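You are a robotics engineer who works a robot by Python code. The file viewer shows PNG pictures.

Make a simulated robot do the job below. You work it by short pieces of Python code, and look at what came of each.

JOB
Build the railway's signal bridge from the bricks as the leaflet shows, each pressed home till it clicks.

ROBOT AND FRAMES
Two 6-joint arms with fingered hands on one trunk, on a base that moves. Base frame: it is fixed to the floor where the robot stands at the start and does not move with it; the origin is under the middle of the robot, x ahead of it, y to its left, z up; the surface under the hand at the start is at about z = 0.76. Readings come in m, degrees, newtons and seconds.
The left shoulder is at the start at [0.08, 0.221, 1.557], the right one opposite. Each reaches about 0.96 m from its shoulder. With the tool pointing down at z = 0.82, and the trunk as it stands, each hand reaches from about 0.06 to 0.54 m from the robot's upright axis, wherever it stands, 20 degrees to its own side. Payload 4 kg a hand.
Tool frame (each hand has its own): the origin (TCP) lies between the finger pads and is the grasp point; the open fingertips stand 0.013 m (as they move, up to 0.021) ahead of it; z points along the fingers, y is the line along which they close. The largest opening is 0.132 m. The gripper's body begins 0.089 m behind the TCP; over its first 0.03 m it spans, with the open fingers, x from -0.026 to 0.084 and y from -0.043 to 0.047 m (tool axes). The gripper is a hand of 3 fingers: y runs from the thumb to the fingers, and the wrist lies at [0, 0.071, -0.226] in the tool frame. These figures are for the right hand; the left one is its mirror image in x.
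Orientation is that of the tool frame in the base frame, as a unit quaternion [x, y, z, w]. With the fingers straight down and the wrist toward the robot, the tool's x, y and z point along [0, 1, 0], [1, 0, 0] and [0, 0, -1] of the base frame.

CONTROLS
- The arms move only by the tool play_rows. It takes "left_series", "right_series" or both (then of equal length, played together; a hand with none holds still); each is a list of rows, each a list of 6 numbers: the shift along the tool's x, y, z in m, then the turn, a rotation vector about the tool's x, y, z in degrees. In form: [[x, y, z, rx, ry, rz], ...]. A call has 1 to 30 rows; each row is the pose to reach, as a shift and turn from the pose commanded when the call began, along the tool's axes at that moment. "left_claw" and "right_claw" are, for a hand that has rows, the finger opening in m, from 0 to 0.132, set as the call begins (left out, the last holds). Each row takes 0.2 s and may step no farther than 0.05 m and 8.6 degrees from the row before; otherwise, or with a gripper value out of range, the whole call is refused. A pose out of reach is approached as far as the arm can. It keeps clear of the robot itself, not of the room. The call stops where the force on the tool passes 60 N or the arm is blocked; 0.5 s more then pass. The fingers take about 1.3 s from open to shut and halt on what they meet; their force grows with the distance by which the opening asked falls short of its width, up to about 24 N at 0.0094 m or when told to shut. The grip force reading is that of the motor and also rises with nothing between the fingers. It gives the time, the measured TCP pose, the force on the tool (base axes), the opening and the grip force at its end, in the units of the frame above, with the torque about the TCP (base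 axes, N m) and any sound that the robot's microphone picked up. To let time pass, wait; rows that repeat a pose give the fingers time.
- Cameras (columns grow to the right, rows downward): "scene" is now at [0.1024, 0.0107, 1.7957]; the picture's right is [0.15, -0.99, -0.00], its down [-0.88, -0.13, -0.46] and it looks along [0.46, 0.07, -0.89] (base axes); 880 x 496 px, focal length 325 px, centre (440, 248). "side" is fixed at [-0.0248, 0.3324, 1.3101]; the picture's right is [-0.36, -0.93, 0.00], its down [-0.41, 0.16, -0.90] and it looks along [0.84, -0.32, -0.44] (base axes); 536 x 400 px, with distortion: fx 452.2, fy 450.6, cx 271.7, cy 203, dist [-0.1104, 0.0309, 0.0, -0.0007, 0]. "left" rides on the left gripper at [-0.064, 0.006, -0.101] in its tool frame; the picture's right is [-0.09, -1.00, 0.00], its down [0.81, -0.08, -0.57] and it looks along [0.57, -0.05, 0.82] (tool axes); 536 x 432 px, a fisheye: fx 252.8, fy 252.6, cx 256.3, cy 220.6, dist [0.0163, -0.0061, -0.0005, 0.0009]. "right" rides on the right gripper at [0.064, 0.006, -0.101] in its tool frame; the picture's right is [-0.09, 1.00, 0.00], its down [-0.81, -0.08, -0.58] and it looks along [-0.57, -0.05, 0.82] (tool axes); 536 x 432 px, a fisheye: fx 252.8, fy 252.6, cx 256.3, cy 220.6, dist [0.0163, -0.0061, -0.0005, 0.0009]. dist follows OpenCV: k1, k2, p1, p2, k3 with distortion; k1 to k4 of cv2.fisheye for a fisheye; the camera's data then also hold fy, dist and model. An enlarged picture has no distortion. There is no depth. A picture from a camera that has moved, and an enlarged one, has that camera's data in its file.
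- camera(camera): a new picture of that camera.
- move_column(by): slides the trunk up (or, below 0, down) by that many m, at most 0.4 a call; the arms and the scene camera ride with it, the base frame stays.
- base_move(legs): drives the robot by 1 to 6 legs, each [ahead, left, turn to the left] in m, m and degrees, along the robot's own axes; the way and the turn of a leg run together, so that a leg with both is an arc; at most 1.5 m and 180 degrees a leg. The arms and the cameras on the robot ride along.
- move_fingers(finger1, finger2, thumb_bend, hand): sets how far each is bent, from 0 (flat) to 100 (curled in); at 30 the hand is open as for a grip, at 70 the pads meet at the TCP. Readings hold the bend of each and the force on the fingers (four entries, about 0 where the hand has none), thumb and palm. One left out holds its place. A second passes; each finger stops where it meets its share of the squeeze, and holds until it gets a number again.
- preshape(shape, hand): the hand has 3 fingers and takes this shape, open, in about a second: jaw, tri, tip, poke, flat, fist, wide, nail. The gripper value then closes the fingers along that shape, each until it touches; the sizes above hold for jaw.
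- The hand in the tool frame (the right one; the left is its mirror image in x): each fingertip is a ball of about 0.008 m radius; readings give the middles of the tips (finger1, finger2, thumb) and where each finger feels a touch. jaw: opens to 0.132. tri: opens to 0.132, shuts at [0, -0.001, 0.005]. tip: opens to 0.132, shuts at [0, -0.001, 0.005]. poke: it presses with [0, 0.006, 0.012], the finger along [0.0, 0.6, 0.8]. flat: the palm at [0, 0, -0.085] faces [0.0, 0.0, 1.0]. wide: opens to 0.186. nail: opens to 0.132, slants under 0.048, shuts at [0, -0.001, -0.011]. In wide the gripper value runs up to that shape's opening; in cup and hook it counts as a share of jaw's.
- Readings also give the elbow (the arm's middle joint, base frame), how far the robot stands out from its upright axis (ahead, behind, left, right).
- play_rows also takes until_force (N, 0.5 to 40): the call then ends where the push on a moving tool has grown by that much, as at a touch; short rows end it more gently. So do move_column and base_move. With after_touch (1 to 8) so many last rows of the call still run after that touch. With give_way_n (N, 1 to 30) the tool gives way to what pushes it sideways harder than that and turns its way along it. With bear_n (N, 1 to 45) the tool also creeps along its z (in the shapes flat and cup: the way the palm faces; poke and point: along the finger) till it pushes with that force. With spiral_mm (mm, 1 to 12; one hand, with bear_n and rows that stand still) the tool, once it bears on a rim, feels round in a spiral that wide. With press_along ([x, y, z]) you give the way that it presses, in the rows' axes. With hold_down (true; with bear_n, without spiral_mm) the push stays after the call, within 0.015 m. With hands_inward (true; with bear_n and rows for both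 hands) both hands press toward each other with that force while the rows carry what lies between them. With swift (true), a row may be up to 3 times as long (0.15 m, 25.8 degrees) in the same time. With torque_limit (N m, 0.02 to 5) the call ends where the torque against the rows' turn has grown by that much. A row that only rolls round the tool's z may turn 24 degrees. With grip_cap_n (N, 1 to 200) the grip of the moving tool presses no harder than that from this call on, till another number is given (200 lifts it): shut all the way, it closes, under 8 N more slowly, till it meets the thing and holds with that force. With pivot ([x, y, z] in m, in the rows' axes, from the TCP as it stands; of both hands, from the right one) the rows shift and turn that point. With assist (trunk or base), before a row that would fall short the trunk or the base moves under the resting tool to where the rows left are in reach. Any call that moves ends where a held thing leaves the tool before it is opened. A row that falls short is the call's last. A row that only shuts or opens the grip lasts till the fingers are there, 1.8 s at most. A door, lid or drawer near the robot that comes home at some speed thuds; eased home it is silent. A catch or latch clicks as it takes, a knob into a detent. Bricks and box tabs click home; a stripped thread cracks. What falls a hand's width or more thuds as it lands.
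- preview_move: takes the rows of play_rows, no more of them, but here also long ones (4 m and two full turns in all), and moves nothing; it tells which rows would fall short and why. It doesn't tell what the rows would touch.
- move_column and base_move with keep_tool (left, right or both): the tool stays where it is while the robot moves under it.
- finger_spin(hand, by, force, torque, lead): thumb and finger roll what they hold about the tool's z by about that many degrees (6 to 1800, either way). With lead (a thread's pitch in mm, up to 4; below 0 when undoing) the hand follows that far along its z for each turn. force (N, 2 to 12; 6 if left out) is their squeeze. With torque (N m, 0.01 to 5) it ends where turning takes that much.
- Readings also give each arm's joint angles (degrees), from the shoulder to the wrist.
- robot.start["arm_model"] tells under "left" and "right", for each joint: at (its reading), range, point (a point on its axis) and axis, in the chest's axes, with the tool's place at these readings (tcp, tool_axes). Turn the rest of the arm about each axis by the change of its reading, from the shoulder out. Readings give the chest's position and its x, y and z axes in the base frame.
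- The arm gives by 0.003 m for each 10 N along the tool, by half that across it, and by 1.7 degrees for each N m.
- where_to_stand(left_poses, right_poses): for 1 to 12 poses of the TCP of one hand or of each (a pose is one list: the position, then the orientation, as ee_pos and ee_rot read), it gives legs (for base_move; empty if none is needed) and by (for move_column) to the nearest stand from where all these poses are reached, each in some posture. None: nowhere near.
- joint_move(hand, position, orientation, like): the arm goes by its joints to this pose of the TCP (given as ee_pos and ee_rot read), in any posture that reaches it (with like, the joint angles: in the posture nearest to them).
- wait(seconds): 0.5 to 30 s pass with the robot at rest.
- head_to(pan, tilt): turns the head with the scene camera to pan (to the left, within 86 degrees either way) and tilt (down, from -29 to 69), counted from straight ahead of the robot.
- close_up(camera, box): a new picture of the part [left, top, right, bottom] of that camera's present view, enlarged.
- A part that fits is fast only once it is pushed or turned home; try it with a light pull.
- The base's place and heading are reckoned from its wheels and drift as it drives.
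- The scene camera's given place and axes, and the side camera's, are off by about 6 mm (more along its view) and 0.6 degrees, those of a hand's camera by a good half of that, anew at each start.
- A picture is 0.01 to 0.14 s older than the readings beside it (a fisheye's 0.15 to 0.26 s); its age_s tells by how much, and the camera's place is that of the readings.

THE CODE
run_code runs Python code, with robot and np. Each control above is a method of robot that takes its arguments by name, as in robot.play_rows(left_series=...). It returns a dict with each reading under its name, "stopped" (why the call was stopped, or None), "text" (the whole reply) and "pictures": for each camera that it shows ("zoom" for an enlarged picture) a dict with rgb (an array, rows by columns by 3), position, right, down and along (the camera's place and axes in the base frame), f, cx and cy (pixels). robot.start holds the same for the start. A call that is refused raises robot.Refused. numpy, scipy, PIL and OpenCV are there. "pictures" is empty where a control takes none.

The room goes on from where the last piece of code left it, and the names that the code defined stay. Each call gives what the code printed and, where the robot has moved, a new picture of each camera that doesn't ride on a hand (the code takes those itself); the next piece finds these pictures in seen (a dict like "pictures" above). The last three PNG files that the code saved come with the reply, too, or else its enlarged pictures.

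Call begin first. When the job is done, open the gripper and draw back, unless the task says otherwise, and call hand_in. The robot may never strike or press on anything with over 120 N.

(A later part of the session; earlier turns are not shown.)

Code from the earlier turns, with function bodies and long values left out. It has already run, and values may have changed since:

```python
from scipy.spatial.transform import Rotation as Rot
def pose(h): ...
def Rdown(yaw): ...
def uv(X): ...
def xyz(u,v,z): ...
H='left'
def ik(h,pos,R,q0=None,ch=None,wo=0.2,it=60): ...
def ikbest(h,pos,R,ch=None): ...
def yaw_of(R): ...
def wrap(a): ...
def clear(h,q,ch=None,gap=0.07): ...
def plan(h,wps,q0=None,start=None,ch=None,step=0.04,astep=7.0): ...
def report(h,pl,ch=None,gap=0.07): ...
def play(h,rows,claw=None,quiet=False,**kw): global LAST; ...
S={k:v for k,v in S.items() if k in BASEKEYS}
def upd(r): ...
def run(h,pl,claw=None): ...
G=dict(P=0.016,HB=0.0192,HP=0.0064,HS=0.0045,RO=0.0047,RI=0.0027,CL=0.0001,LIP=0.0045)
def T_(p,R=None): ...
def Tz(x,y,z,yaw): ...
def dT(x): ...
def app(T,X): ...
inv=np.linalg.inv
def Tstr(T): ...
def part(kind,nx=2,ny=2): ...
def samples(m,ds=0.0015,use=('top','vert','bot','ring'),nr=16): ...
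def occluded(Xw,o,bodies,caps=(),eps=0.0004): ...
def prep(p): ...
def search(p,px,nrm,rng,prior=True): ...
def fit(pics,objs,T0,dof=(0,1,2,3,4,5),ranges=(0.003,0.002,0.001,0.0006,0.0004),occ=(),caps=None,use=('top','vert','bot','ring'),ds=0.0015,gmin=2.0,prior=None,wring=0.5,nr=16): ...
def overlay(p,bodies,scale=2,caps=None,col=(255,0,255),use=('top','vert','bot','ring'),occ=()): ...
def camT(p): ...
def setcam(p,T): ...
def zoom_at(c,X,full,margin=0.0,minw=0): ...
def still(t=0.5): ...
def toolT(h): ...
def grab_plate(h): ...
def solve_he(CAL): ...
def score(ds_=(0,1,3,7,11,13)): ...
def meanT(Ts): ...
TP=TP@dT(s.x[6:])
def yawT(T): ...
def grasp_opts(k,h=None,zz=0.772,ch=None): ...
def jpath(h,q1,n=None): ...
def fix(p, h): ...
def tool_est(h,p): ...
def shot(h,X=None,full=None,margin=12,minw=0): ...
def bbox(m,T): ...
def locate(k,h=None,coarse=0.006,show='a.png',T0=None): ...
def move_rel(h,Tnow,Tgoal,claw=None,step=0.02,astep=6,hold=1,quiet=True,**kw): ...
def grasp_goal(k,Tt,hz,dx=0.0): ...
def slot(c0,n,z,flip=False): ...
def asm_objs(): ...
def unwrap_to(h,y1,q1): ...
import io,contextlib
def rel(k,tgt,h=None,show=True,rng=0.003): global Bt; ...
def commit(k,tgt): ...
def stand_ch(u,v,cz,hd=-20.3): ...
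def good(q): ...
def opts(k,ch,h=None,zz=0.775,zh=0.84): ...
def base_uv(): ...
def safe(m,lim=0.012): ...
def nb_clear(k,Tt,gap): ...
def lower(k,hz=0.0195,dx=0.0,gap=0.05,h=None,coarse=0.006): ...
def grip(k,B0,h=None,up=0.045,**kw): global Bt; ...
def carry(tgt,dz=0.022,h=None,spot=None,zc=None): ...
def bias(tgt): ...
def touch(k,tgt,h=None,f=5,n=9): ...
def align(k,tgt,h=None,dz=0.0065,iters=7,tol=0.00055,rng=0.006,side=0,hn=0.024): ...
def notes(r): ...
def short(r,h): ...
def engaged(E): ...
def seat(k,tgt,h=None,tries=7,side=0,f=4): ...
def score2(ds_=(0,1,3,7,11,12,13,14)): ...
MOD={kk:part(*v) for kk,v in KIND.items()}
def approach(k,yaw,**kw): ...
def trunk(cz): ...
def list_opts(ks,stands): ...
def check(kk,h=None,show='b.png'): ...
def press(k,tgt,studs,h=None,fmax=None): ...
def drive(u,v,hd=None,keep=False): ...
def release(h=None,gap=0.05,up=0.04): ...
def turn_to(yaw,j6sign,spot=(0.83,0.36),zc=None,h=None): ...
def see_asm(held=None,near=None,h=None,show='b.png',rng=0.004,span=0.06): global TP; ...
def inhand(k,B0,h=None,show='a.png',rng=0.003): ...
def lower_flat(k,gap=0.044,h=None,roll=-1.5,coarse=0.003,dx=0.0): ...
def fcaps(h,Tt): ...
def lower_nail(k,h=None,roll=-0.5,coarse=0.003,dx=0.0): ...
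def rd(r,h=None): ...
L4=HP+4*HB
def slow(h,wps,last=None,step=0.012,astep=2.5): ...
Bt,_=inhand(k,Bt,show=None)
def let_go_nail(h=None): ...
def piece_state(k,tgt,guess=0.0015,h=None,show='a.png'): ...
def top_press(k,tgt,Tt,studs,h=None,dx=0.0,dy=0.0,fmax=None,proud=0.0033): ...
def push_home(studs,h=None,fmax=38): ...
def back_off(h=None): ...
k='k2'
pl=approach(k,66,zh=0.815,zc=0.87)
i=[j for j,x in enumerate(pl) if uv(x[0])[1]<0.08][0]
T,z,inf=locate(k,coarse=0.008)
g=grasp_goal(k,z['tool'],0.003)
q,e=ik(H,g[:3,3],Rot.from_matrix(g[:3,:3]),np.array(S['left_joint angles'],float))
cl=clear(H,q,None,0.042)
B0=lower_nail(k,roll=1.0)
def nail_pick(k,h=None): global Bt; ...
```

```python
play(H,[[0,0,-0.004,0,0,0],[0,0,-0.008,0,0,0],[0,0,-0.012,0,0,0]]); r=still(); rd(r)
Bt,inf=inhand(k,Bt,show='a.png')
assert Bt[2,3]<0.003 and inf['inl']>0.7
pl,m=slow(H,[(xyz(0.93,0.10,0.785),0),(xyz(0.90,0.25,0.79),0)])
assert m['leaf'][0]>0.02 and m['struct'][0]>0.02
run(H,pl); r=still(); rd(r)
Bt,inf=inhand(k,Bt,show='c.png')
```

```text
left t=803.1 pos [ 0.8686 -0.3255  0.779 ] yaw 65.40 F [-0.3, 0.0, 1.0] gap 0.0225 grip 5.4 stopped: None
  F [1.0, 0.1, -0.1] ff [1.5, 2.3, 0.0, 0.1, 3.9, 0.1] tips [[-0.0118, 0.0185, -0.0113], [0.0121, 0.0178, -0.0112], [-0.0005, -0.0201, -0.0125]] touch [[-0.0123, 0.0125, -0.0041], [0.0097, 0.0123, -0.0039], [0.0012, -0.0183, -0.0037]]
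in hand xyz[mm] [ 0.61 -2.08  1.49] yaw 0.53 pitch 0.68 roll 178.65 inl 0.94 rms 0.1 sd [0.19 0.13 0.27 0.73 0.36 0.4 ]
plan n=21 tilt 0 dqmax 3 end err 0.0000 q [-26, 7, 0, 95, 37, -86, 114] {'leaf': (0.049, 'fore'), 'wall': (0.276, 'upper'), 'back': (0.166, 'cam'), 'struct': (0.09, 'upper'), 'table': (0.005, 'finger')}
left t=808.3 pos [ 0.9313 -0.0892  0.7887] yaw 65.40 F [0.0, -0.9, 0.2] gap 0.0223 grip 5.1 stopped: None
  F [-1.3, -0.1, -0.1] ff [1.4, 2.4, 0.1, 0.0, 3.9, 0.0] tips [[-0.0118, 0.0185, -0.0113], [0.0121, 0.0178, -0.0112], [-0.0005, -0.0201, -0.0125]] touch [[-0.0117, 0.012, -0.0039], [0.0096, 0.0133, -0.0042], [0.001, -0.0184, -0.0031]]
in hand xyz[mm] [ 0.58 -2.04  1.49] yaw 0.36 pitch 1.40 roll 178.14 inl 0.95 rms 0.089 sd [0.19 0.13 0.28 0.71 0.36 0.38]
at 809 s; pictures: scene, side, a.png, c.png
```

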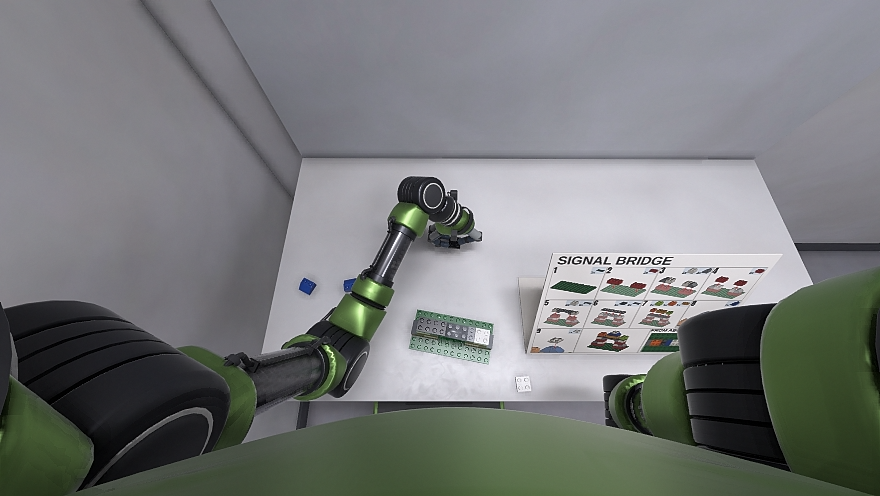

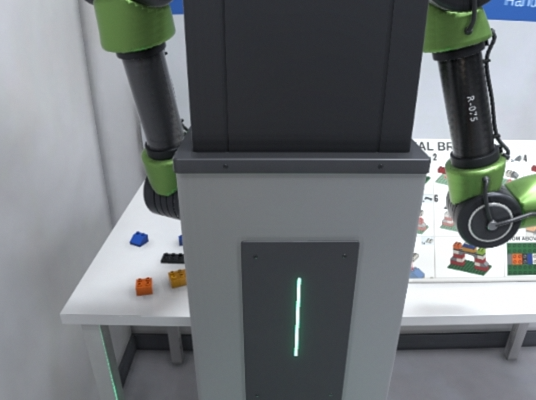

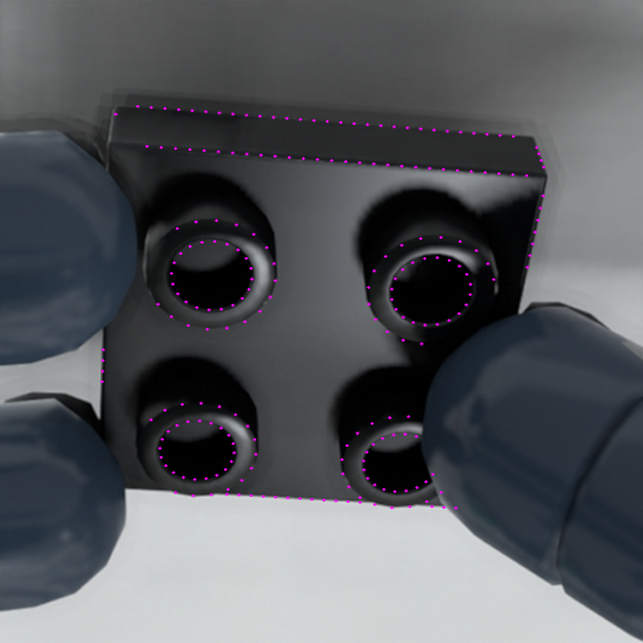

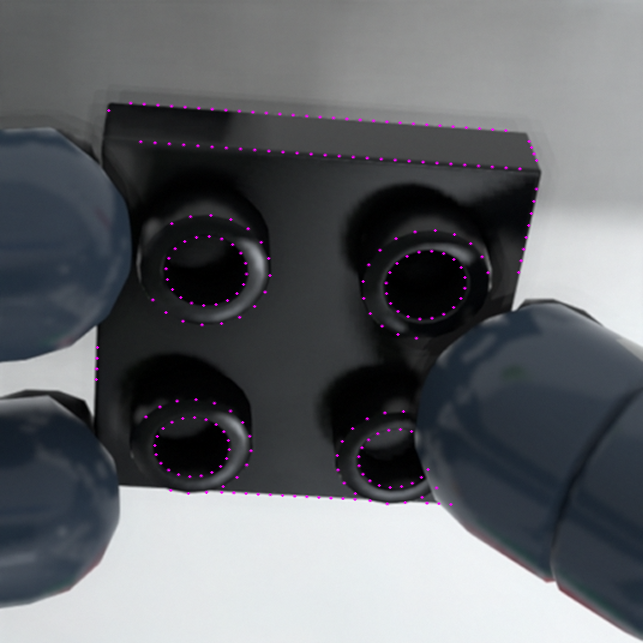

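```python
hd=S['robot x, y, heading'][2]
for (u,v,cz) in [(0.446,0.28,1.35),(0.376,0.28,1.35),(0.376,0.28,1.43),(0.376,0.28,1.48),(0.33,0.28,1.43)]:
  ch=stand_ch(u,v,cz,hd)
  for sp in [(0.90,0.25),(0.86,0.25),(0.92,0.35),(0.88,0.18)]:
    P=xyz(sp[0],sp[1],0.79); q,e=ik(H,P,Rdown(65.4),np.array(S['left_joint angles'],float),ch)
    pl=plan(H,[(P,-276.5)],q0=q,start=(P,Rdown(65.4)),ch=ch)
    print((u,v,cz),sp,end=' '); 
    with contextlib.redirect_stdout(io.StringIO()): m=report(H,pl,ch,gap=0.04)
    tilt=max(np.degrees(np.arccos(np.clip(-Rr.apply([0,0,1])[2],-1,1))) for _,Rr,_,_ in pl); Q=np.array([x[2] for x in pl])
    print('tilt %.0f'%tilt,'emin %.0f'%Q[:,3].min(),'pmin %.0f pmax %.0f'%(Q[:,5].min(),Q[:,5].max()),'j6 end %.0f'%Q[-1,6],'err %.4f'%max(x[3] for x in pl),{a:b[0] for a,b in m.items()})
```

```text
(0.446, 0.28, 1.35) (0.9, 0.25) tilt 31 emin 83 pmin -112 pmax -67 j6 end -151 err 0.0216 {'leaf': 0.072, 'wall': 0.273, 'back': 0.18, 'struct': 0.081, 'table': -0.001}
(0.446, 0.28, 1.35) (0.86, 0.25) tilt 31 emin 91 pmin -112 pmax -69 j6 end -147 err 0.0220 {'leaf': 0.053, 'wall': 0.273, 'back': 0.22, 'struct': 0.062, 'table': -0.001}
(0.446, 0.28, 1.35) (0.92, 0.35) tilt 31 emin 90 pmin -112 pmax -64 j6 end -166 err 0.0220 {'leaf': 0.169, 'wall': 0.273, 'back': 0.173, 'struct': 0.089, 'table': -0.001}
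(0.446, 0.28, 1.35) (0.88, 0.18) tilt 30 emin 76 pmin -112 pmax -69 j6 end -142 err 0.0209 {'leaf': 0.004, 'wall': 0.273, 'back': 0.19, 'struct': 0.08, 'table': -0.001}
(0.376, 0.28, 1.35) (0.9, 0.25) tilt 28 emin 65 pmin -112 pmax -64 j6 end -156 err 0.0197 {'leaf': 0.072, 'wall': 0.273, 'back': 0.174, 'struct': 0.087, 'table': -0.0}
(0.376, 0.28, 1.35) (0.86, 0.25) tilt 30 emin 76 pmin -112 pmax -66 j6 end -153 err 0.0210 {'leaf': 0.053, 'wall': 0.273, 'back': 0.218, 'struct': 0.067, 'table': -0.001}
(0.376, 0.28, 1.35) (0.92, 0.35) tilt 29 emin 72 pmin -112 pmax -62 j6 end -169 err 0.0206 {'leaf': 0.169, 'wall': 0.273, 'back': 0.166, 'struct': 0.094, 'table': -0.001}
(0.376, 0.28, 1.35) (0.88, 0.18) tilt 26 emin 56 pmin -112 pmax -65 j6 end -147 err 0.0184 {'leaf': 0.004, 'wall': 0.273, 'back': 0.186, 'struct': 0.091, 'table': 0.0}
(0.376, 0.28, 1.43) (0.9, 0.25) tilt 31 emin 6 pmin -105 pmax -55 j6 end -143 err 0.0226 {'leaf': 0.059, 'wall': 0.273, 'back': 0.159, 'struct': 0.141, 'table': 0.001}
(0.376, 0.28, 1.43) (0.86, 0.25) tilt 12 emin 50 pmin -112 pmax -53 j6 end -148 err 0.0090 {'leaf': 0.053, 'wall': 0.273, 'back': 0.2, 'struct': 0.09, 'table': 0.007}
(0.376, 0.28, 1.43) (0.92, 0.35) tilt 1 emin 31 pmin -112 pmax -49 j6 end -168 err 0.0011 {'leaf': 0.169, 'wall': 0.273, 'back': 0.135, 'struct': 0.127, 'table': 0.014}
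(0.376, 0.28, 1.43) (0.88, 0.18) tilt 26 emin 6 pmin -97 pmax -54 j6 end -130 err 0.0186 {'leaf': -0.005, 'wall': 0.273, 'back': 0.182, 'struct': 0.124, 'table': 0.005}
(0.376, 0.28, 1.48) (0.9, 0.25) tilt 23 emin 6 pmin -92 pmax -43 j6 end -137 err 0.0229 {'leaf': 0.063, 'wall': 0.273, 'back': 0.169, 'struct': 0.128, 'table': 0.004}
(0.376, 0.28, 1.48) (0.86, 0.25) tilt 30 emin 6 pmin -98 pmax -51 j6 end -134 err 0.0216 {'leaf': 0.03, 'wall': 0.273, 'back': 0.199, 'struct': 0.1, 'table': 0.002}
(0.376, 0.28, 1.48) (0.92, 0.35) tilt 29 emin 6 pmin -93 pmax -44 j6 end -162 err 0.0210 {'leaf': 0.156, 'wall': 0.273, 'back': 0.142, 'struct': 0.142, 'table': -0.0}
(0.376, 0.28, 1.48) (0.88, 0.18) tilt 17 emin 6 pmin -91 pmax -42 j6 end -123 err 0.0342 {'leaf': -0.001, 'wall': 0.273, 'back': 0.198, 'struct': 0.11, 'table': 0.007}
(0.33, 0.28, 1.43) (0.9, 0.25) tilt 23 emin 6 pmin -97 pmax -46 j6 end -146 err 0.0249 {'leaf': 0.066, 'wall': 0.273, 'back': 0.174, 'struct': 0.127, 'table': 0.004}
(0.33, 0.28, 1.43) (0.86, 0.25) tilt 30 emin 6 pmin -102 pmax -54 j6 end -144 err 0.0218 {'leaf': 0.036, 'wall': 0.273, 'back': 0.199, 'struct': 0.101, 'table': 0.001}
(0.33, 0.28, 1.43) (0.92, 0.35) tilt 28 emin 6 pmin -97 pmax -47 j6 end -167 err 0.0202 {'leaf': 0.16, 'wall': 0.273, 'back': 0.146, 'struct': 0.141, 'table': 0.0}
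(0.33, 0.28, 1.43) (0.88, 0.18) tilt 18 emin 6 pmin -105 pmax -45 j6 end -133 err 0.0340 {'leaf': 0.002, 'wall': 0.273, 'back': 0.206, 'struct': 0.107, 'table': 0.007}
at 809 s; pictures: none, as the robot has not moved
```

```python
res=[]
for (u,v,cz) in [(0.376,0.28,1.43),(0.40,0.28,1.45),(0.42,0.28,1.47)]:
  ch=stand_ch(u,v,cz,hd)
  for A in [(0.90,0.30),(0.88,0.28),(0.91,0.33),(0.89,0.33),(0.86,0.28)]:
    B=(0.83,0.31)
    P=xyz(A[0],A[1],0.795); q,e=ik(H,P,Rdown(65.4),np.array(S['left_joint angles'],float),ch)
    pl=plan(H,[(P,-140),(xyz(B[0],B[1],0.795),-136.5)],q0=q,start=(P,Rdown(65.4)),ch=ch)
    print((u,v,cz),A,end=' '); 
    with contextlib.redirect_stdout(io.StringIO()): m=report(H,pl,ch,gap=0.04)
    tilt=max(np.degrees(np.arccos(np.clip(-Rr.apply([0,0,1])[2],-1,1))) for _,Rr,_,_ in pl); Q=np.array([x[2] for x in pl])
    print('tilt %.0f'%tilt,'emin %.0f'%Q[:,3].min(),'pmin %.0f pmax %.0f'%(Q[:,5].min(),Q[:,5].max()),'j6 end %.0f'%Q[-1,6],'err %.4f'%max(x[3] for x in pl),{a:b[0] for a,b in m.items()})
```

```text
(0.376, 0.28, 1.43) (0.9, 0.3) tilt 3 emin 27 pmin -112 pmax -53 j6 end -155 err 0.0025 {'leaf': 0.107, 'wall': 0.273, 'back': 0.147, 'struct': 0.082, 'table': 0.018}
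(0.376, 0.28, 1.43) (0.88, 0.28) tilt 14 emin 51 pmin -112 pmax -53 j6 end -155 err 0.0098 {'leaf': 0.092, 'wall': 0.273, 'back': 0.182, 'struct': 0.082, 'table': 0.011}
(0.376, 0.28, 1.43) (0.91, 0.33) tilt 4 emin 26 pmin -112 pmax -53 j6 end -155 err 0.0029 {'leaf': 0.125, 'wall': 0.273, 'back': 0.134, 'struct': 0.082, 'table': 0.017}
(0.376, 0.28, 1.43) (0.89, 0.33) tilt 15 emin 56 pmin -112 pmax -53 j6 end -155 err 0.0109 {'leaf': 0.122, 'wall': 0.273, 'back': 0.176, 'struct': 0.082, 'table': 0.011}
(0.376, 0.28, 1.43) (0.86, 0.28) tilt 16 emin 60 pmin -112 pmax -53 j6 end -155 err 0.0113 {'leaf': 0.088, 'wall': 0.273, 'back': 0.205, 'struct': 0.073, 'table': 0.01}
(0.4, 0.28, 1.45) (0.9, 0.3) tilt 4 emin 30 pmin -112 pmax -51 j6 end -152 err 0.0030 {'leaf': 0.107, 'wall': 0.273, 'back': 0.147, 'struct': 0.082, 'table': 0.017}
(0.4, 0.28, 1.45) (0.88, 0.28) tilt 10 emin 52 pmin -112 pmax -51 j6 end -152 err 0.0075 {'leaf': 0.092, 'wall': 0.273, 'back': 0.18, 'struct': 0.082, 'table': 0.013}
(0.4, 0.28, 1.45) (0.91, 0.33) tilt 9 emin 48 pmin -112 pmax -51 j6 end -152 err 0.0067 {'leaf': 0.125, 'wall': 0.273, 'back': 0.15, 'struct': 0.082, 'table': 0.014}
(0.4, 0.28, 1.45) (0.89, 0.33) tilt 12 emin 58 pmin -112 pmax -51 j6 end -152 err 0.0087 {'leaf': 0.122, 'wall': 0.273, 'back': 0.175, 'struct': 0.082, 'table': 0.012}
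(0.4, 0.28, 1.45) (0.86, 0.28) tilt 13 emin 60 pmin -112 pmax -51 j6 end -152 err 0.0091 {'leaf': 0.088, 'wall': 0.273, 'back': 0.202, 'struct': 0.073, 'table': 0.012}
(0.42, 0.28, 1.47) (0.9, 0.3) tilt 1 emin 41 pmin -112 pmax -48 j6 end -148 err 0.0011 {'leaf': 0.107, 'wall': 0.266, 'back': 0.159, 'struct': 0.082, 'table': 0.019}
(0.42, 0.28, 1.47) (0.88, 0.28) tilt 5 emin 49 pmin -112 pmax -48 j6 end -148 err 0.0042 {'leaf': 0.092, 'wall': 0.266, 'back': 0.179, 'struct': 0.082, 'table': 0.016}
(0.42, 0.28, 1.47) (0.91, 0.33) tilt 3 emin 46 pmin -112 pmax -48 j6 end -148 err 0.0028 {'leaf': 0.125, 'wall': 0.266, 'back': 0.149, 'struct': 0.082, 'table': 0.017}
(0.42, 0.28, 1.47) (0.89, 0.33) tilt 8 emin 56 pmin -112 pmax -48 j6 end -148 err 0.0060 {'leaf': 0.122, 'wall': 0.266, 'back': 0.171, 'struct': 0.082, 'table': 0.015}
(0.42, 0.28, 1.47) (0.86, 0.28) tilt 9 emin 58 pmin -112 pmax -48 j6 end -148 err 0.0064 {'leaf': 0.088, 'wall': 0.266, 'back': 0.2, 'struct': 0.073, 'table': 0.014}
at 809 s; pictures: none, as the robot has not moved
```

```python
pl,m=slow(H,[(xyz(0.90,0.30,0.797),0)]); run(H,pl); still()
trunk(1.47); drive(0.42,0.28,keep=True)
Bt,inf=inhand(k,Bt,show=None)
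P=pose(H)[0].copy(); P=xyz(0.90,0.30,0.797)
dy=wrap(yawT(TP)-90-yaw_of(pose(H)[1]))-360; print(dy)
pl,m=slow(H,[(P,0),(P,-140),(xyz(0.83,0.31,0.797),dy+140)],astep=4)
assert m['struct'][0]>0.03 and m['table'][0]>0.01
run(H,pl); r=still(); rd(r)
Bt,inf=inhand(k,Bt,show='c.png')
```

```text
plan n=5 tilt 0 dqmax 1 end err 0.0000 q [-20, 5, 0, 99, 39, -91, 110] {'leaf': (0.181, 'wrist'), 'wall': (0.275, 'upper'), 'back': (0.195, 'cam'), 'struct': (0.097, 'fore'), 'table': (0.015, 'finger')}
left t=810.2 pos [ 0.9459 -0.043   0.7989] yaw 65.40 F [-0.1, 0.2, -0.5] gap 0.0223 grip 5.4 stopped: None
chest [0.5171, 0.099, 1.4711] hand [ 0.9462 -0.0426  0.799 ] right [ 0.3474 -0.6094  1.0617] None
base [0.4177 0.2825] -19.4 None hand [0.8979 0.2992 0.7987]
in hand xyz[mm] [ 0.64 -2.09  1.82] yaw 0.58 pitch 1.43 roll 178.79 inl 0.95 rms 0.092 sd [0.19 0.13 0.27 0.73 0.36 0.39]
-276.56993463341996
plan n=71 tilt 2 dqmax 6 end err 0.0000 q [-35, -8, 0, 92, -20, -48, -148] {'leaf': (0.107, 'fore'), 'wall': (0.267, 'upper'), 'back': (0.155, 'fore'), 'struct': (0.082, 'finger'), 'table': (0.019, 'finger')}
left t=831.9 pos [ 0.8858 -0.0069  0.7989] yaw 148.41 F [-0.4, -0.7, 0.5] gap 0.0219 grip 5.4 stopped: None
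  F [1.0, 0.5, 0.4] ff [2.1, 2.5, 0.1, 0.0, 4.7, 0.1] tips [[-0.0118, 0.0185, -0.0113], [0.0122, 0.0179, -0.0104], [0.0001, -0.02, -0.0133]] touch [[-0.0112, 0.0139, -0.0026], [0.0106, 0.0146, -0.003], [0.0004, -0.0182, -0.0033]]
in hand xyz[mm] [ 0.56 -1.76  2.04] yaw 0.37 pitch 0.30 roll 179.52 inl 0.96 rms 0.094 sd [0.21 0.15 0.3  0.76 0.38 0.42]
at 832 s; pictures: scene, side, c.png
```

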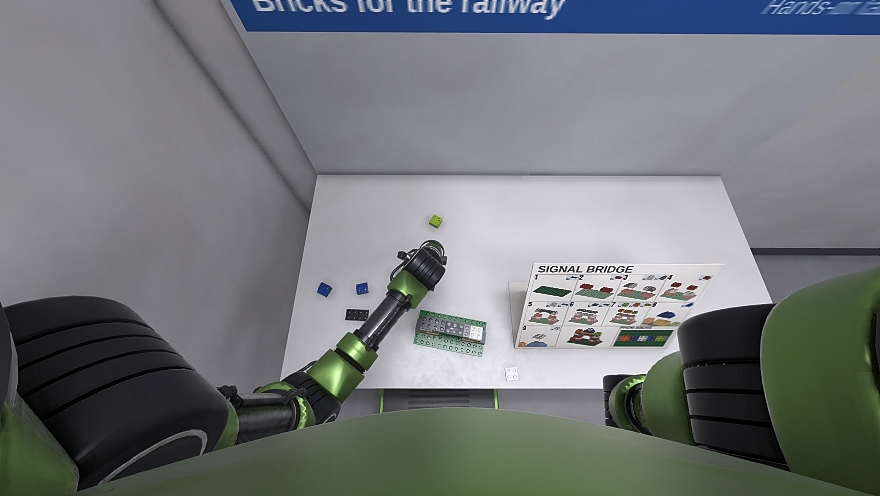

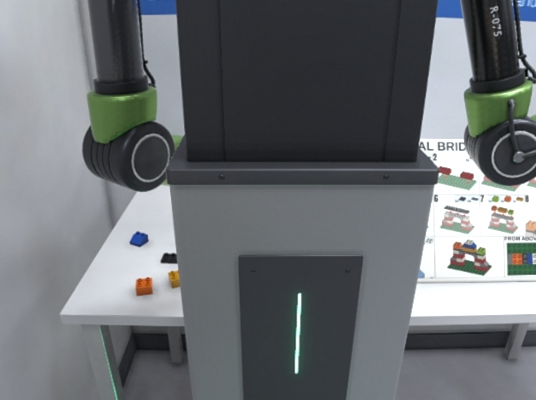

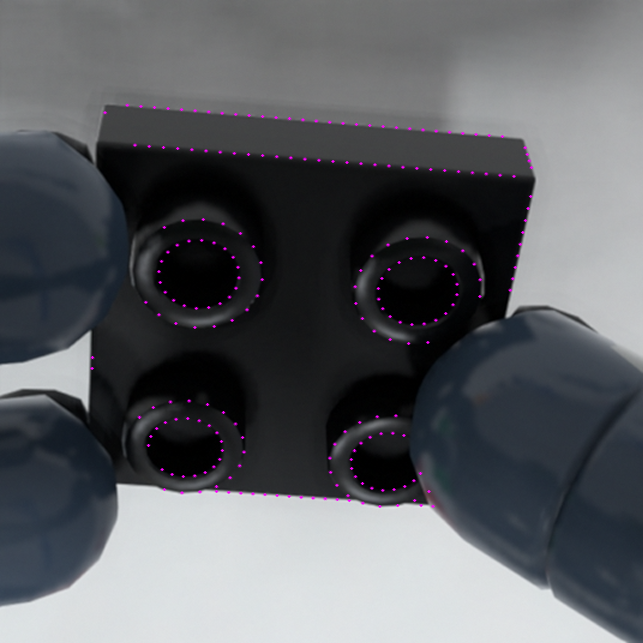

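```python
tgt=slot(5,2,L4)
drive(0.37,0.28,keep=True)
Bt,inf=inhand(k,Bt,show='c.png'); rd(still())
goal=TP@T_([0.002,0,0])@tgt@T_([0,0,0.02])@inv(Bt)
print(Tstr(goal), [np.round(q).tolist() for q in ikbest(H,goal[:3,3],Rdown(149))])
```

```text
base [0.368  0.2818] -19.6 None hand [0.8288 0.3116 0.7978]
in hand xyz[mm] [ 0.56 -2.08  2.06] yaw 0.33 pitch 0.82 roll 178.32 inl 0.96 rms 0.09 sd [0.2  0.14 0.29 0.72 0.37 0.4 ]
  F [-0.5, 0.0, -0.1] ff [1.7, 2.3, 0.0, 0.0, 4.2, 0.0] tips [[-0.0118, 0.0185, -0.0113], [0.0118, 0.0183, -0.0103], [-0.0003, -0.0198, -0.0124]] touch [[-0.0107, 0.0128, -0.0022], [0.0114, 0.0134, -0.0019], [-0.0003, -0.0174, -0.0022]]
xyz[mm] [707.97  -1.62 866.62] yaw -120.82 pitch 0.88 roll -178.40 [[-58.0, -16.0, 0.0, 111.0, -30.0, -68.0, -128.0]]
at 836 s; pictures: scene, side, c.png
```

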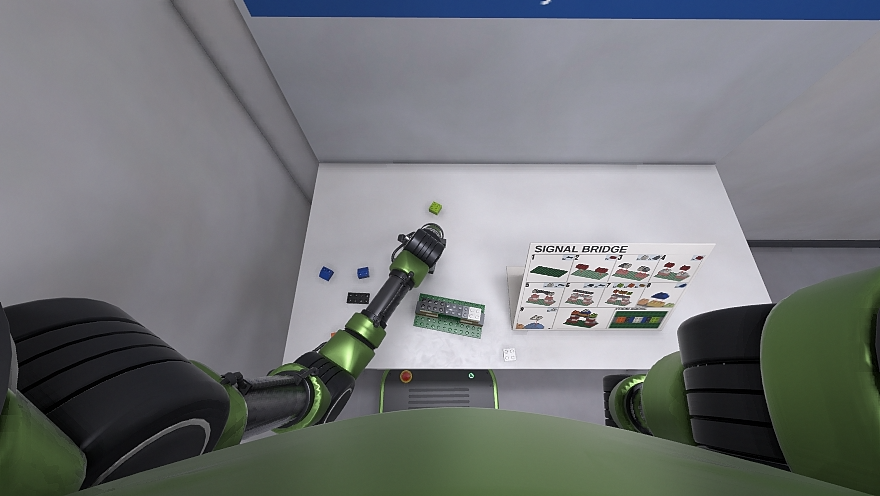

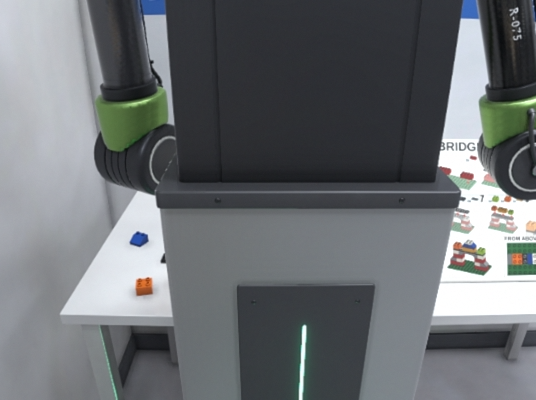

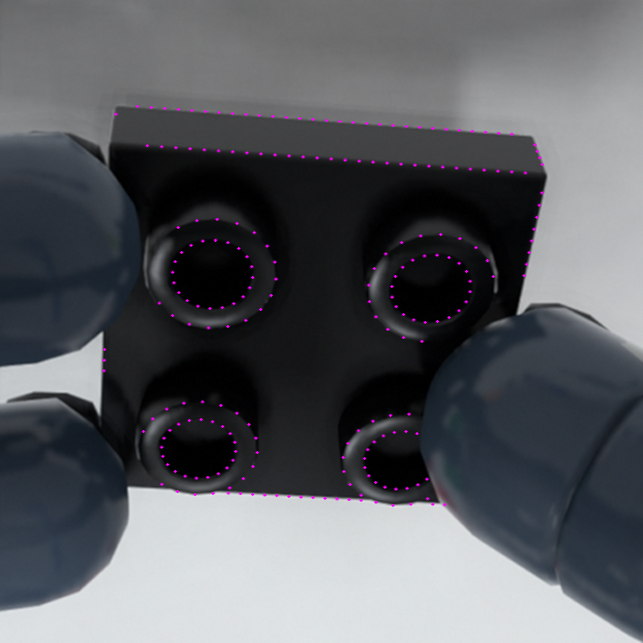

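```python
goal=TP@T_([0.002,0,0])@tgt@T_([0,0,0.020])@inv(Bt); G_=goal[:3,3]
dy=wrap(yaw_of(Rot.from_matrix(goal[:3,:3]))-yaw_of(pose(H)[1]))
pl,m=slow(H,[(xyz(0.78,0.27,0.80),0),(xyz(0.75,0.26,0.875),dy),(np.r_[G_[:2],0.875],0),(G_,0)])
run(H,pl); r=still(); rd(r)
Tt,E,q=rel(k,tgt,rng=0.006)
```

```text
plan n=22 tilt 0 dqmax 3 end err 0.0000 q [-58, -16, 0, 111, -30, -68, -128] {'leaf': (0.126, 'wrist'), 'wall': (0.222, 'upper'), 'back': (0.314, 'finger'), 'struct': (0.005, 'finger'), 'table': (0.023, 'finger')}
left t=841.0 pos [ 0.705 -0.004  0.864] yaw 149.07 F [-0.4, -0.3, -0.3] gap 0.0219 grip 4.3 stopped: None
  F [0.2, -1.3, 0.6] ff [1.9, 2.5, 0.1, 0.0, 4.2, 0.0] tips [[-0.0118, 0.0185, -0.0113], [0.0118, 0.0183, -0.0103], [-0.0003, -0.0198, -0.0124]] touch [[-0.0117, 0.0123, -0.0031], [0.0114, 0.0129, -0.0033], [0.0013, -0.0173, -0.0021]]
held vs slot xyz[mm] [ 4.32 -0.07 18.85] yaw -0.27 pitch -0.83 roll -0.97 | in hand [ 0.52 -2.07  1.99] inl 0.92 0.69
at 842 s; pictures: scene, side, a.png, b.png
```

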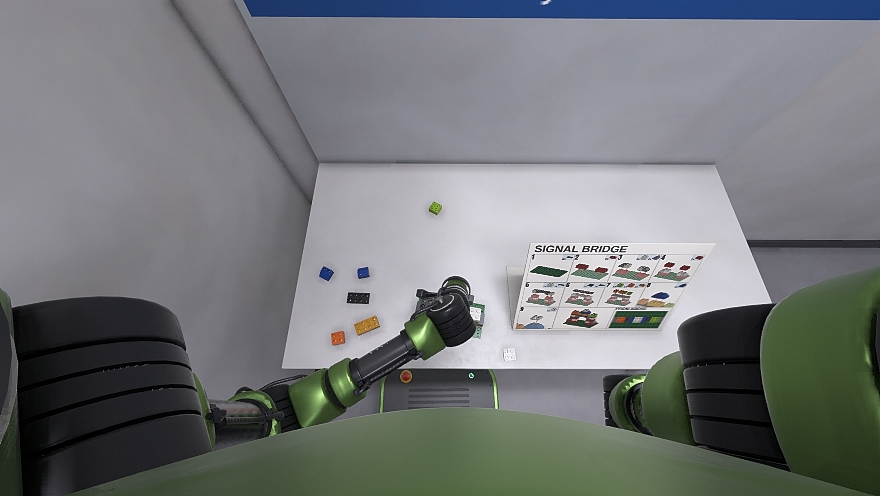

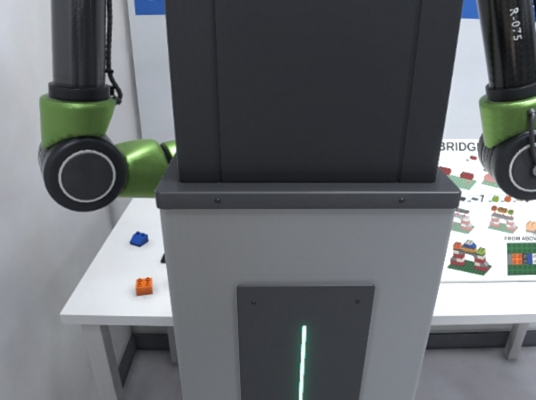

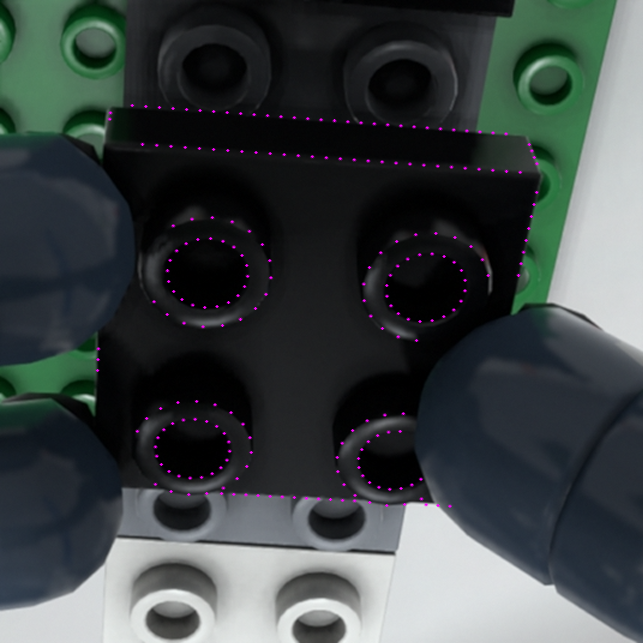

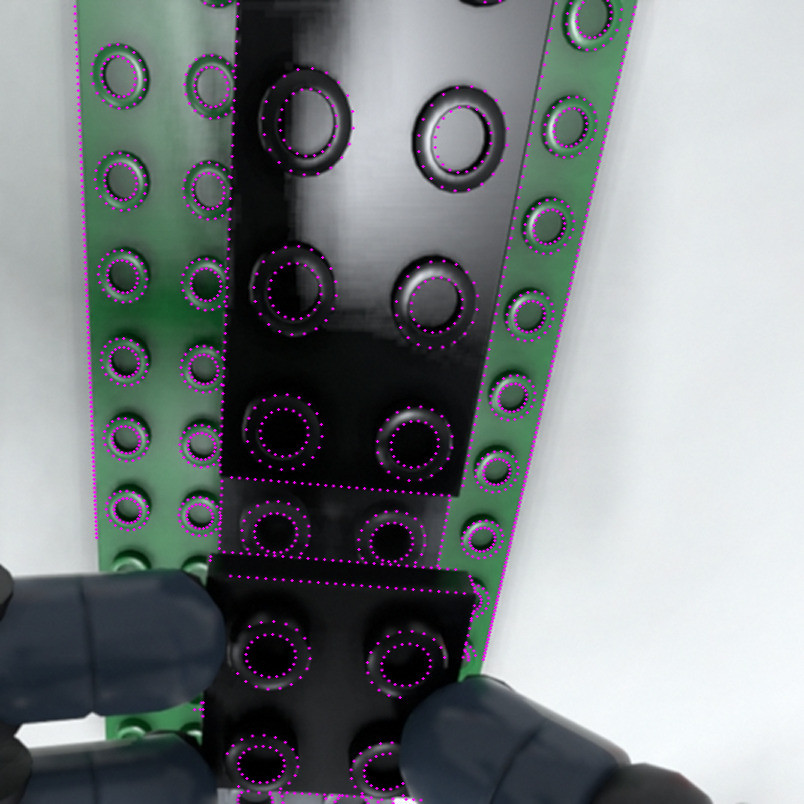

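```python
E=align(k,tgt,side=+1,tol=0.0007,hn=0.011,dz=0.0075)
ok=seat(k,tgt,side=+1,f=3); print(ok); rd(still())
```

```text
held vs slot xyz[mm] [ 4.32 -0.06 18.9 ] yaw -0.21 pitch -0.88 roll -0.85 | in hand [ 0.52 -2.08  1.97] inl 0.93 0.7
held vs slot xyz[mm] [ 2.07 -0.2  14.18] yaw 0.31 pitch -0.15 roll -0.04 | in hand [ 0.54 -2.06  2.01] inl 0.92 0.67
held vs slot xyz[mm] [ 1.67  0.13 11.21] yaw 0.40 pitch 0.10 roll -0.04 | in hand [ 0.33 -2.06  1.79] inl 0.9 0.64
held vs slot xyz[mm] [ 0.71 -0.85  7.61] yaw -0.04 pitch -0.06 roll -0.01 | in hand [ 0.37 -2.05  1.83] inl 0.9 0.63
held vs slot xyz[mm] [-0.7   0.74  7.82] yaw 0.31 pitch 0.96 roll -0.20 | in hand [-0.43 -1.89  0.9 ] inl 0.9 0.62
held vs slot xyz[mm] [1.85 0.69 6.38] yaw -0.67 pitch -1.14 roll 0.12 | in hand [ 0.57 -2.09  2.06] inl 0.92 0.68
held vs slot xyz[mm] [0.16 0.31 8.08] yaw -0.04 pitch 0.10 roll -0.35 | in hand [ 0.43 -2.05  1.88] inl 0.89 0.71
held vs slot xyz[mm] [0.14 0.31 8.08] yaw -0.03 pitch 0.11 roll -0.34 | in hand [ 0.42 -2.05  1.87] inl 0.91 0.73
left t=851.3 pos [ 0.7076 -0.0004  0.8507] yaw 149.21 F [-0.1, 0.3, 0.6] gap 0.0219 grip 4.8 stopped: stopped in row 11 (force)
held vs slot xyz[mm] [-0.17 -0.94  4.04] yaw 0.38 pitch -0.54 roll 0.45 | in hand [-0.04 -2.    0.81] inl 0.94 0.65
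left t=853.9 pos [ 0.7109 -0.0012  0.8481] yaw 149.21 F [0.5, -0.6, 0.7] gap 0.0219 grip 5.2 stopped: stopped in row 4 (force)
held vs slot xyz[mm] [-0.16  0.98  4.07] yaw 0.27 pitch -0.20 roll -0.50 | in hand [-0.08 -1.98  0.56] inl 0.93 0.67
left t=856.1 pos [ 0.7081 -0.0004  0.8481] yaw 149.21 F [0.5, 0.3, 0.4] gap 0.0223 grip 5.4 stopped: stopped in row 6 (force)
held vs slot xyz[mm] [ 0.33 -0.16  3.03] yaw 0.17 pitch -0.52 roll -0.15 | in hand [ 0.17 -2.    0.69] inl 0.91 0.63
True
  F [0.6, 0.3, 1.4] ff [2.7, 2.3, 0.0, 0.0, 5.2, 0.1] tips [[-0.0118, 0.0185, -0.0113], [0.0118, 0.0183, -0.0103], [-0.0002, -0.0202, -0.0129]] touch [[-0.0124, 0.0125, -0.0025], [0.0105, 0.0134, -0.0044], [0.0005, -0.0176, -0.0027]]
at 857 s; pictures: scene, side, a.png, b.png
```

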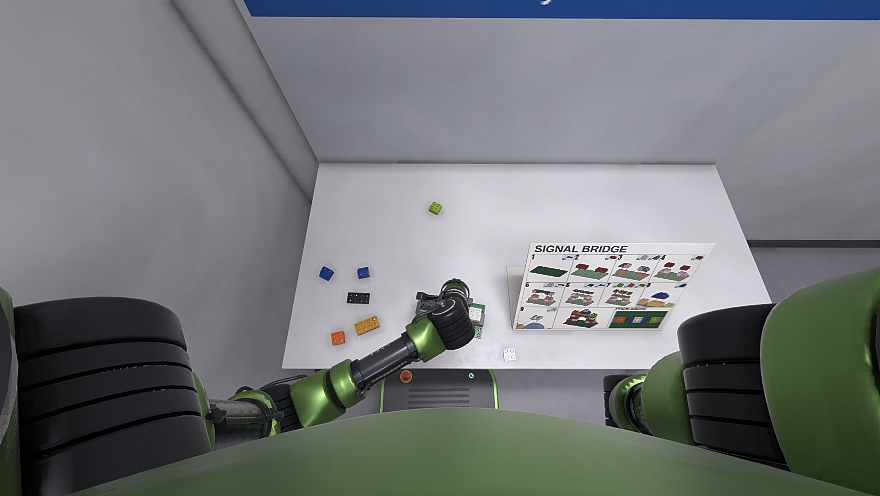

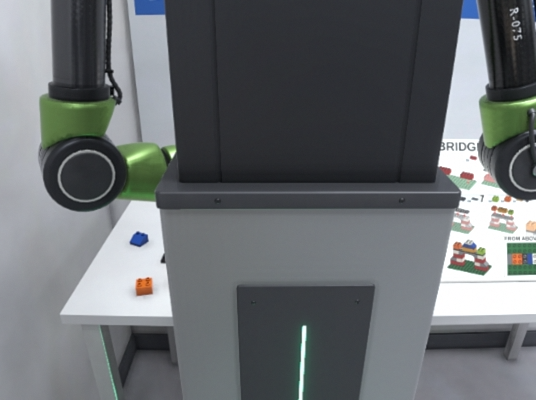

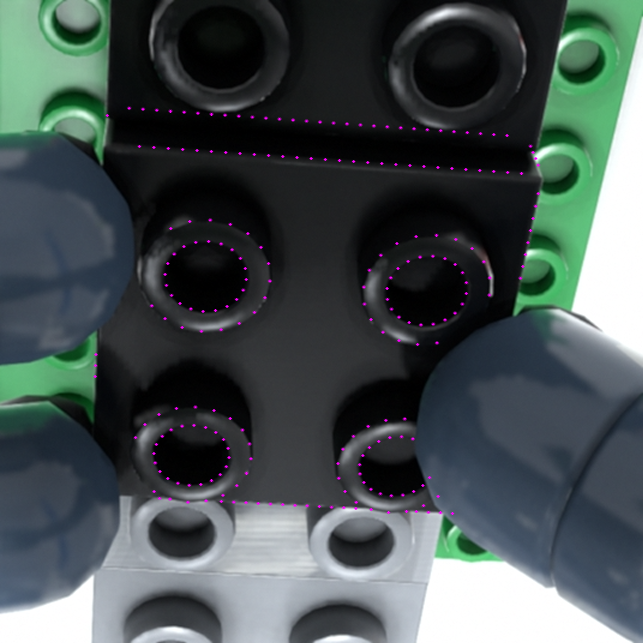

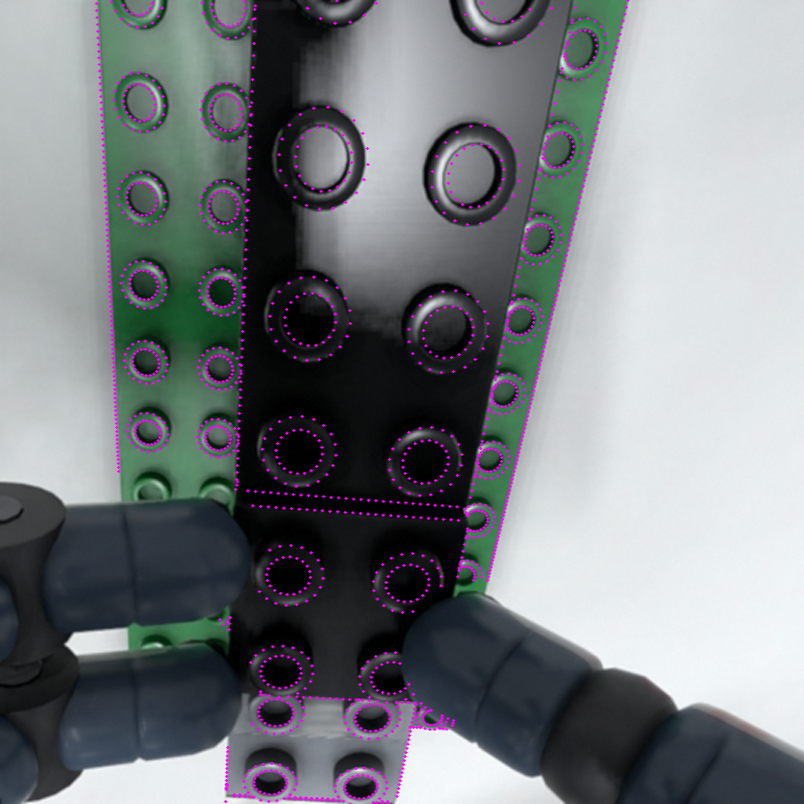

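```python
r=play(H,[[0,0,0.001*i,0,0,0] for i in range(1,5)],until_force=5); r=still(); rd(r)
Tt,E,q=rel(k,tgt)
let_go_nail()
Tt,E=piece_state(k,tgt,0.003)
```

```text
left t=858.7 pos [ 0.7077 -0.0006  0.8481] yaw 149.32 F [-0.2, -0.7, 0.7] gap 0.0219 grip 5.3 stopped: stopped in row 4 (force)
  F [0.3, 0.0, 1.4] ff [1.8, 3.9, 0.0, 0.0, 4.6, 0.0] tips [[-0.0118, 0.0185, -0.0113], [0.0122, 0.0181, -0.0096], [-0.0002, -0.0202, -0.0129]] touch [[-0.0114, 0.0131, -0.0027], [0.0095, 0.0135, -0.003], [-0.0002, -0.0181, -0.0039]]
held vs slot xyz[mm] [ 0.14 -0.13  3.03] yaw 0.23 pitch 0.89 roll 1.49 | in hand [-0.11 -1.87  0.71] inl 0.92 0.65
piece k2 xyz[mm] [0.88 0.16 1.94] yaw 0.20 pitch 0.90 roll 1.75 0.97 0.71
at 864 s; pictures: scene, side, b.png, a.png
```

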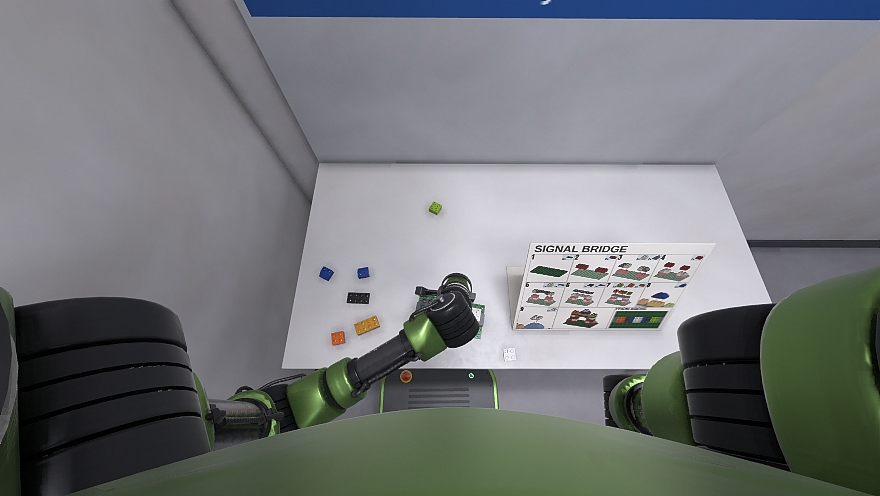

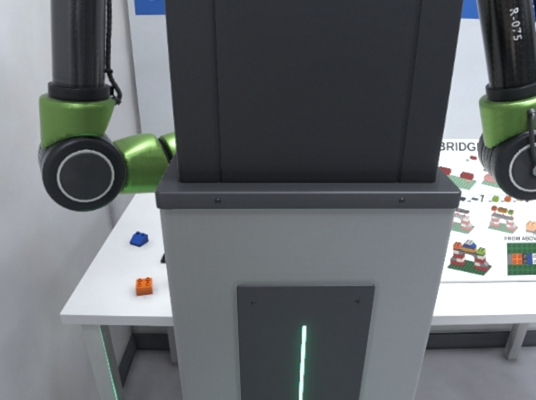

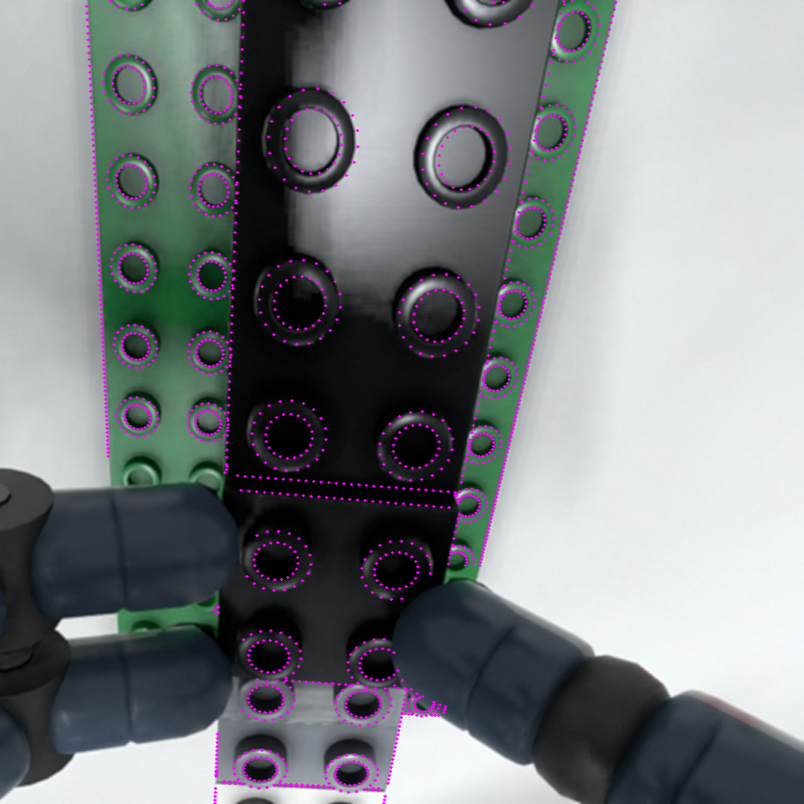

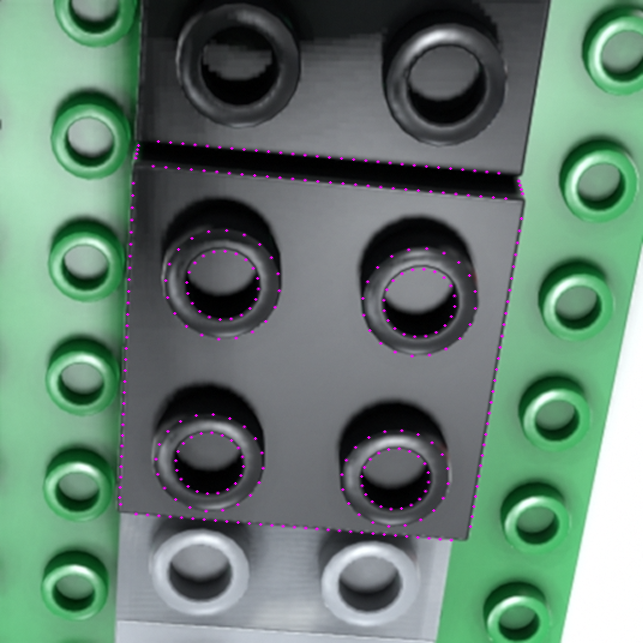

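```python
def top_press(k,tgt,Tt,studs,h=None,dx=0.0,dy=0.0,fmax=None,proud=0.0033):
    h=h or H; fmax=fmax or min(40,4.5*studs+8); m=MOD[k]
    def C0(): return app(TP,(tgt[:3,3]+[dx,dy,proud+m['h']+G['HS']+0.0135+0.003])[None])[0]
    R=Rdown(yawT(TP)-90); hi=T_(C0(),R); hi[2,3]=max(Tt[2,3],hi[2,3]+0.008)
    move_rel(h,Tt,hi); play(h,[[0]*6]*3,claw=0.002,grip_cap_n=200,quiet=True); still(1.0)
    with contextlib.redirect_stdout(io.StringIO()): Tt,i2=see_asm((m,inv(shot(h)['tool'])@TP@tgt@T_([0,0,proud])),None,h,show=None)
    move_rel(h,Tt,T_(C0(),R),until_force=4); still()
    with contextlib.redirect_stdout(io.StringIO()): Tt,i2=see_asm((m,inv(shot(h)['tool'])@TP@tgt@T_([0,0,proud])),None,h,show=None)
    E=inv(TP@tgt)@Tt; print('tool over slot',np.round(E[:3,3]*1000,1),i2['inl'])
    if np.hypot(E[0,3]-dx,E[1,3]-dy)>0.0013: move_rel(h,Tt,T_(C0(),R),until_force=4); still()
    r=play(h,[[0,0,0.001*i,0,0,0] for i in range(1,12)],until_force=4); c='click' in r['text']
    c=c or push_home(studs,h,fmax)
    back_off(h); return c
c=top_press(k,tgt,Tt,4)
Tt,E=piece_state(k,tgt,0)
```

```text
tool over slot [ 0.2  0.7 32.3] 0.59
left t=881.2 pos [ 0.709  -0.0013  0.8671] yaw 148.82 F [-0.3, 0.2, 1.2] gap 0.0001 grip 24.0 stopped: stopped in row 11 (force)
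  F [-0.3, 0.5, 1.6] ff [0.0, 0.0, 0.1, 0.1, 0.1, 0.1] tips [[-0.012, 0.0018, 0.0041], [0.0117, 0.0014, 0.0038], [-0.0003, 0.0, 0.0016]] touch None
[0.7089, -0.0012, 0.8671]
left t=883.7 pos [ 0.7086 -0.002   0.8656] yaw 148.82 F [1.6, 2.1, 11.0] gap 0.0001 grip 7.3 stopped: None
  F [1.6, 2.1, 11.0] ff [0.0, 0.0, 0.0, 0.0, 0.1, 0.1] tips [[-0.0113, 0.003, 0.0038], [0.012, 0.0032, 0.0034], [0.0002, -0.0013, 0.0019]] touch None
left t=884.9 pos [ 0.7084 -0.0014  0.8642] yaw 148.82 F [1.9, 1.1, 11.2] gap 0.0001 grip 16.2 stopped: None
left t=886.2 pos [ 0.7094 -0.0013  0.8635] yaw 148.67 F [0.9, 1.1, 17.5] gap 0.0001 grip 5.3 stopped: None
   >> heard: click
  F [0.9, 1.1, 17.5] ff [0.0, 0.1, 0.1, 0.0, 27.9, 0.0] tips [[-0.012, 0.002, 0.005], [0.0122, 0.0019, 0.004], [-0.0006, 0.0003, 0.0007]] touch [None, None, [0.0023, -0.0008, 0.0043]]
CLICK [0.1, 1.8, 16.4] [0.7094, -0.0013, 0.8635]
piece k2 xyz[mm] [ 0.02 -0.26  0.31] yaw 0.07 pitch -1.22 roll -0.31 0.87 0.69
at 890 s; pictures: scene, side, a.png
```

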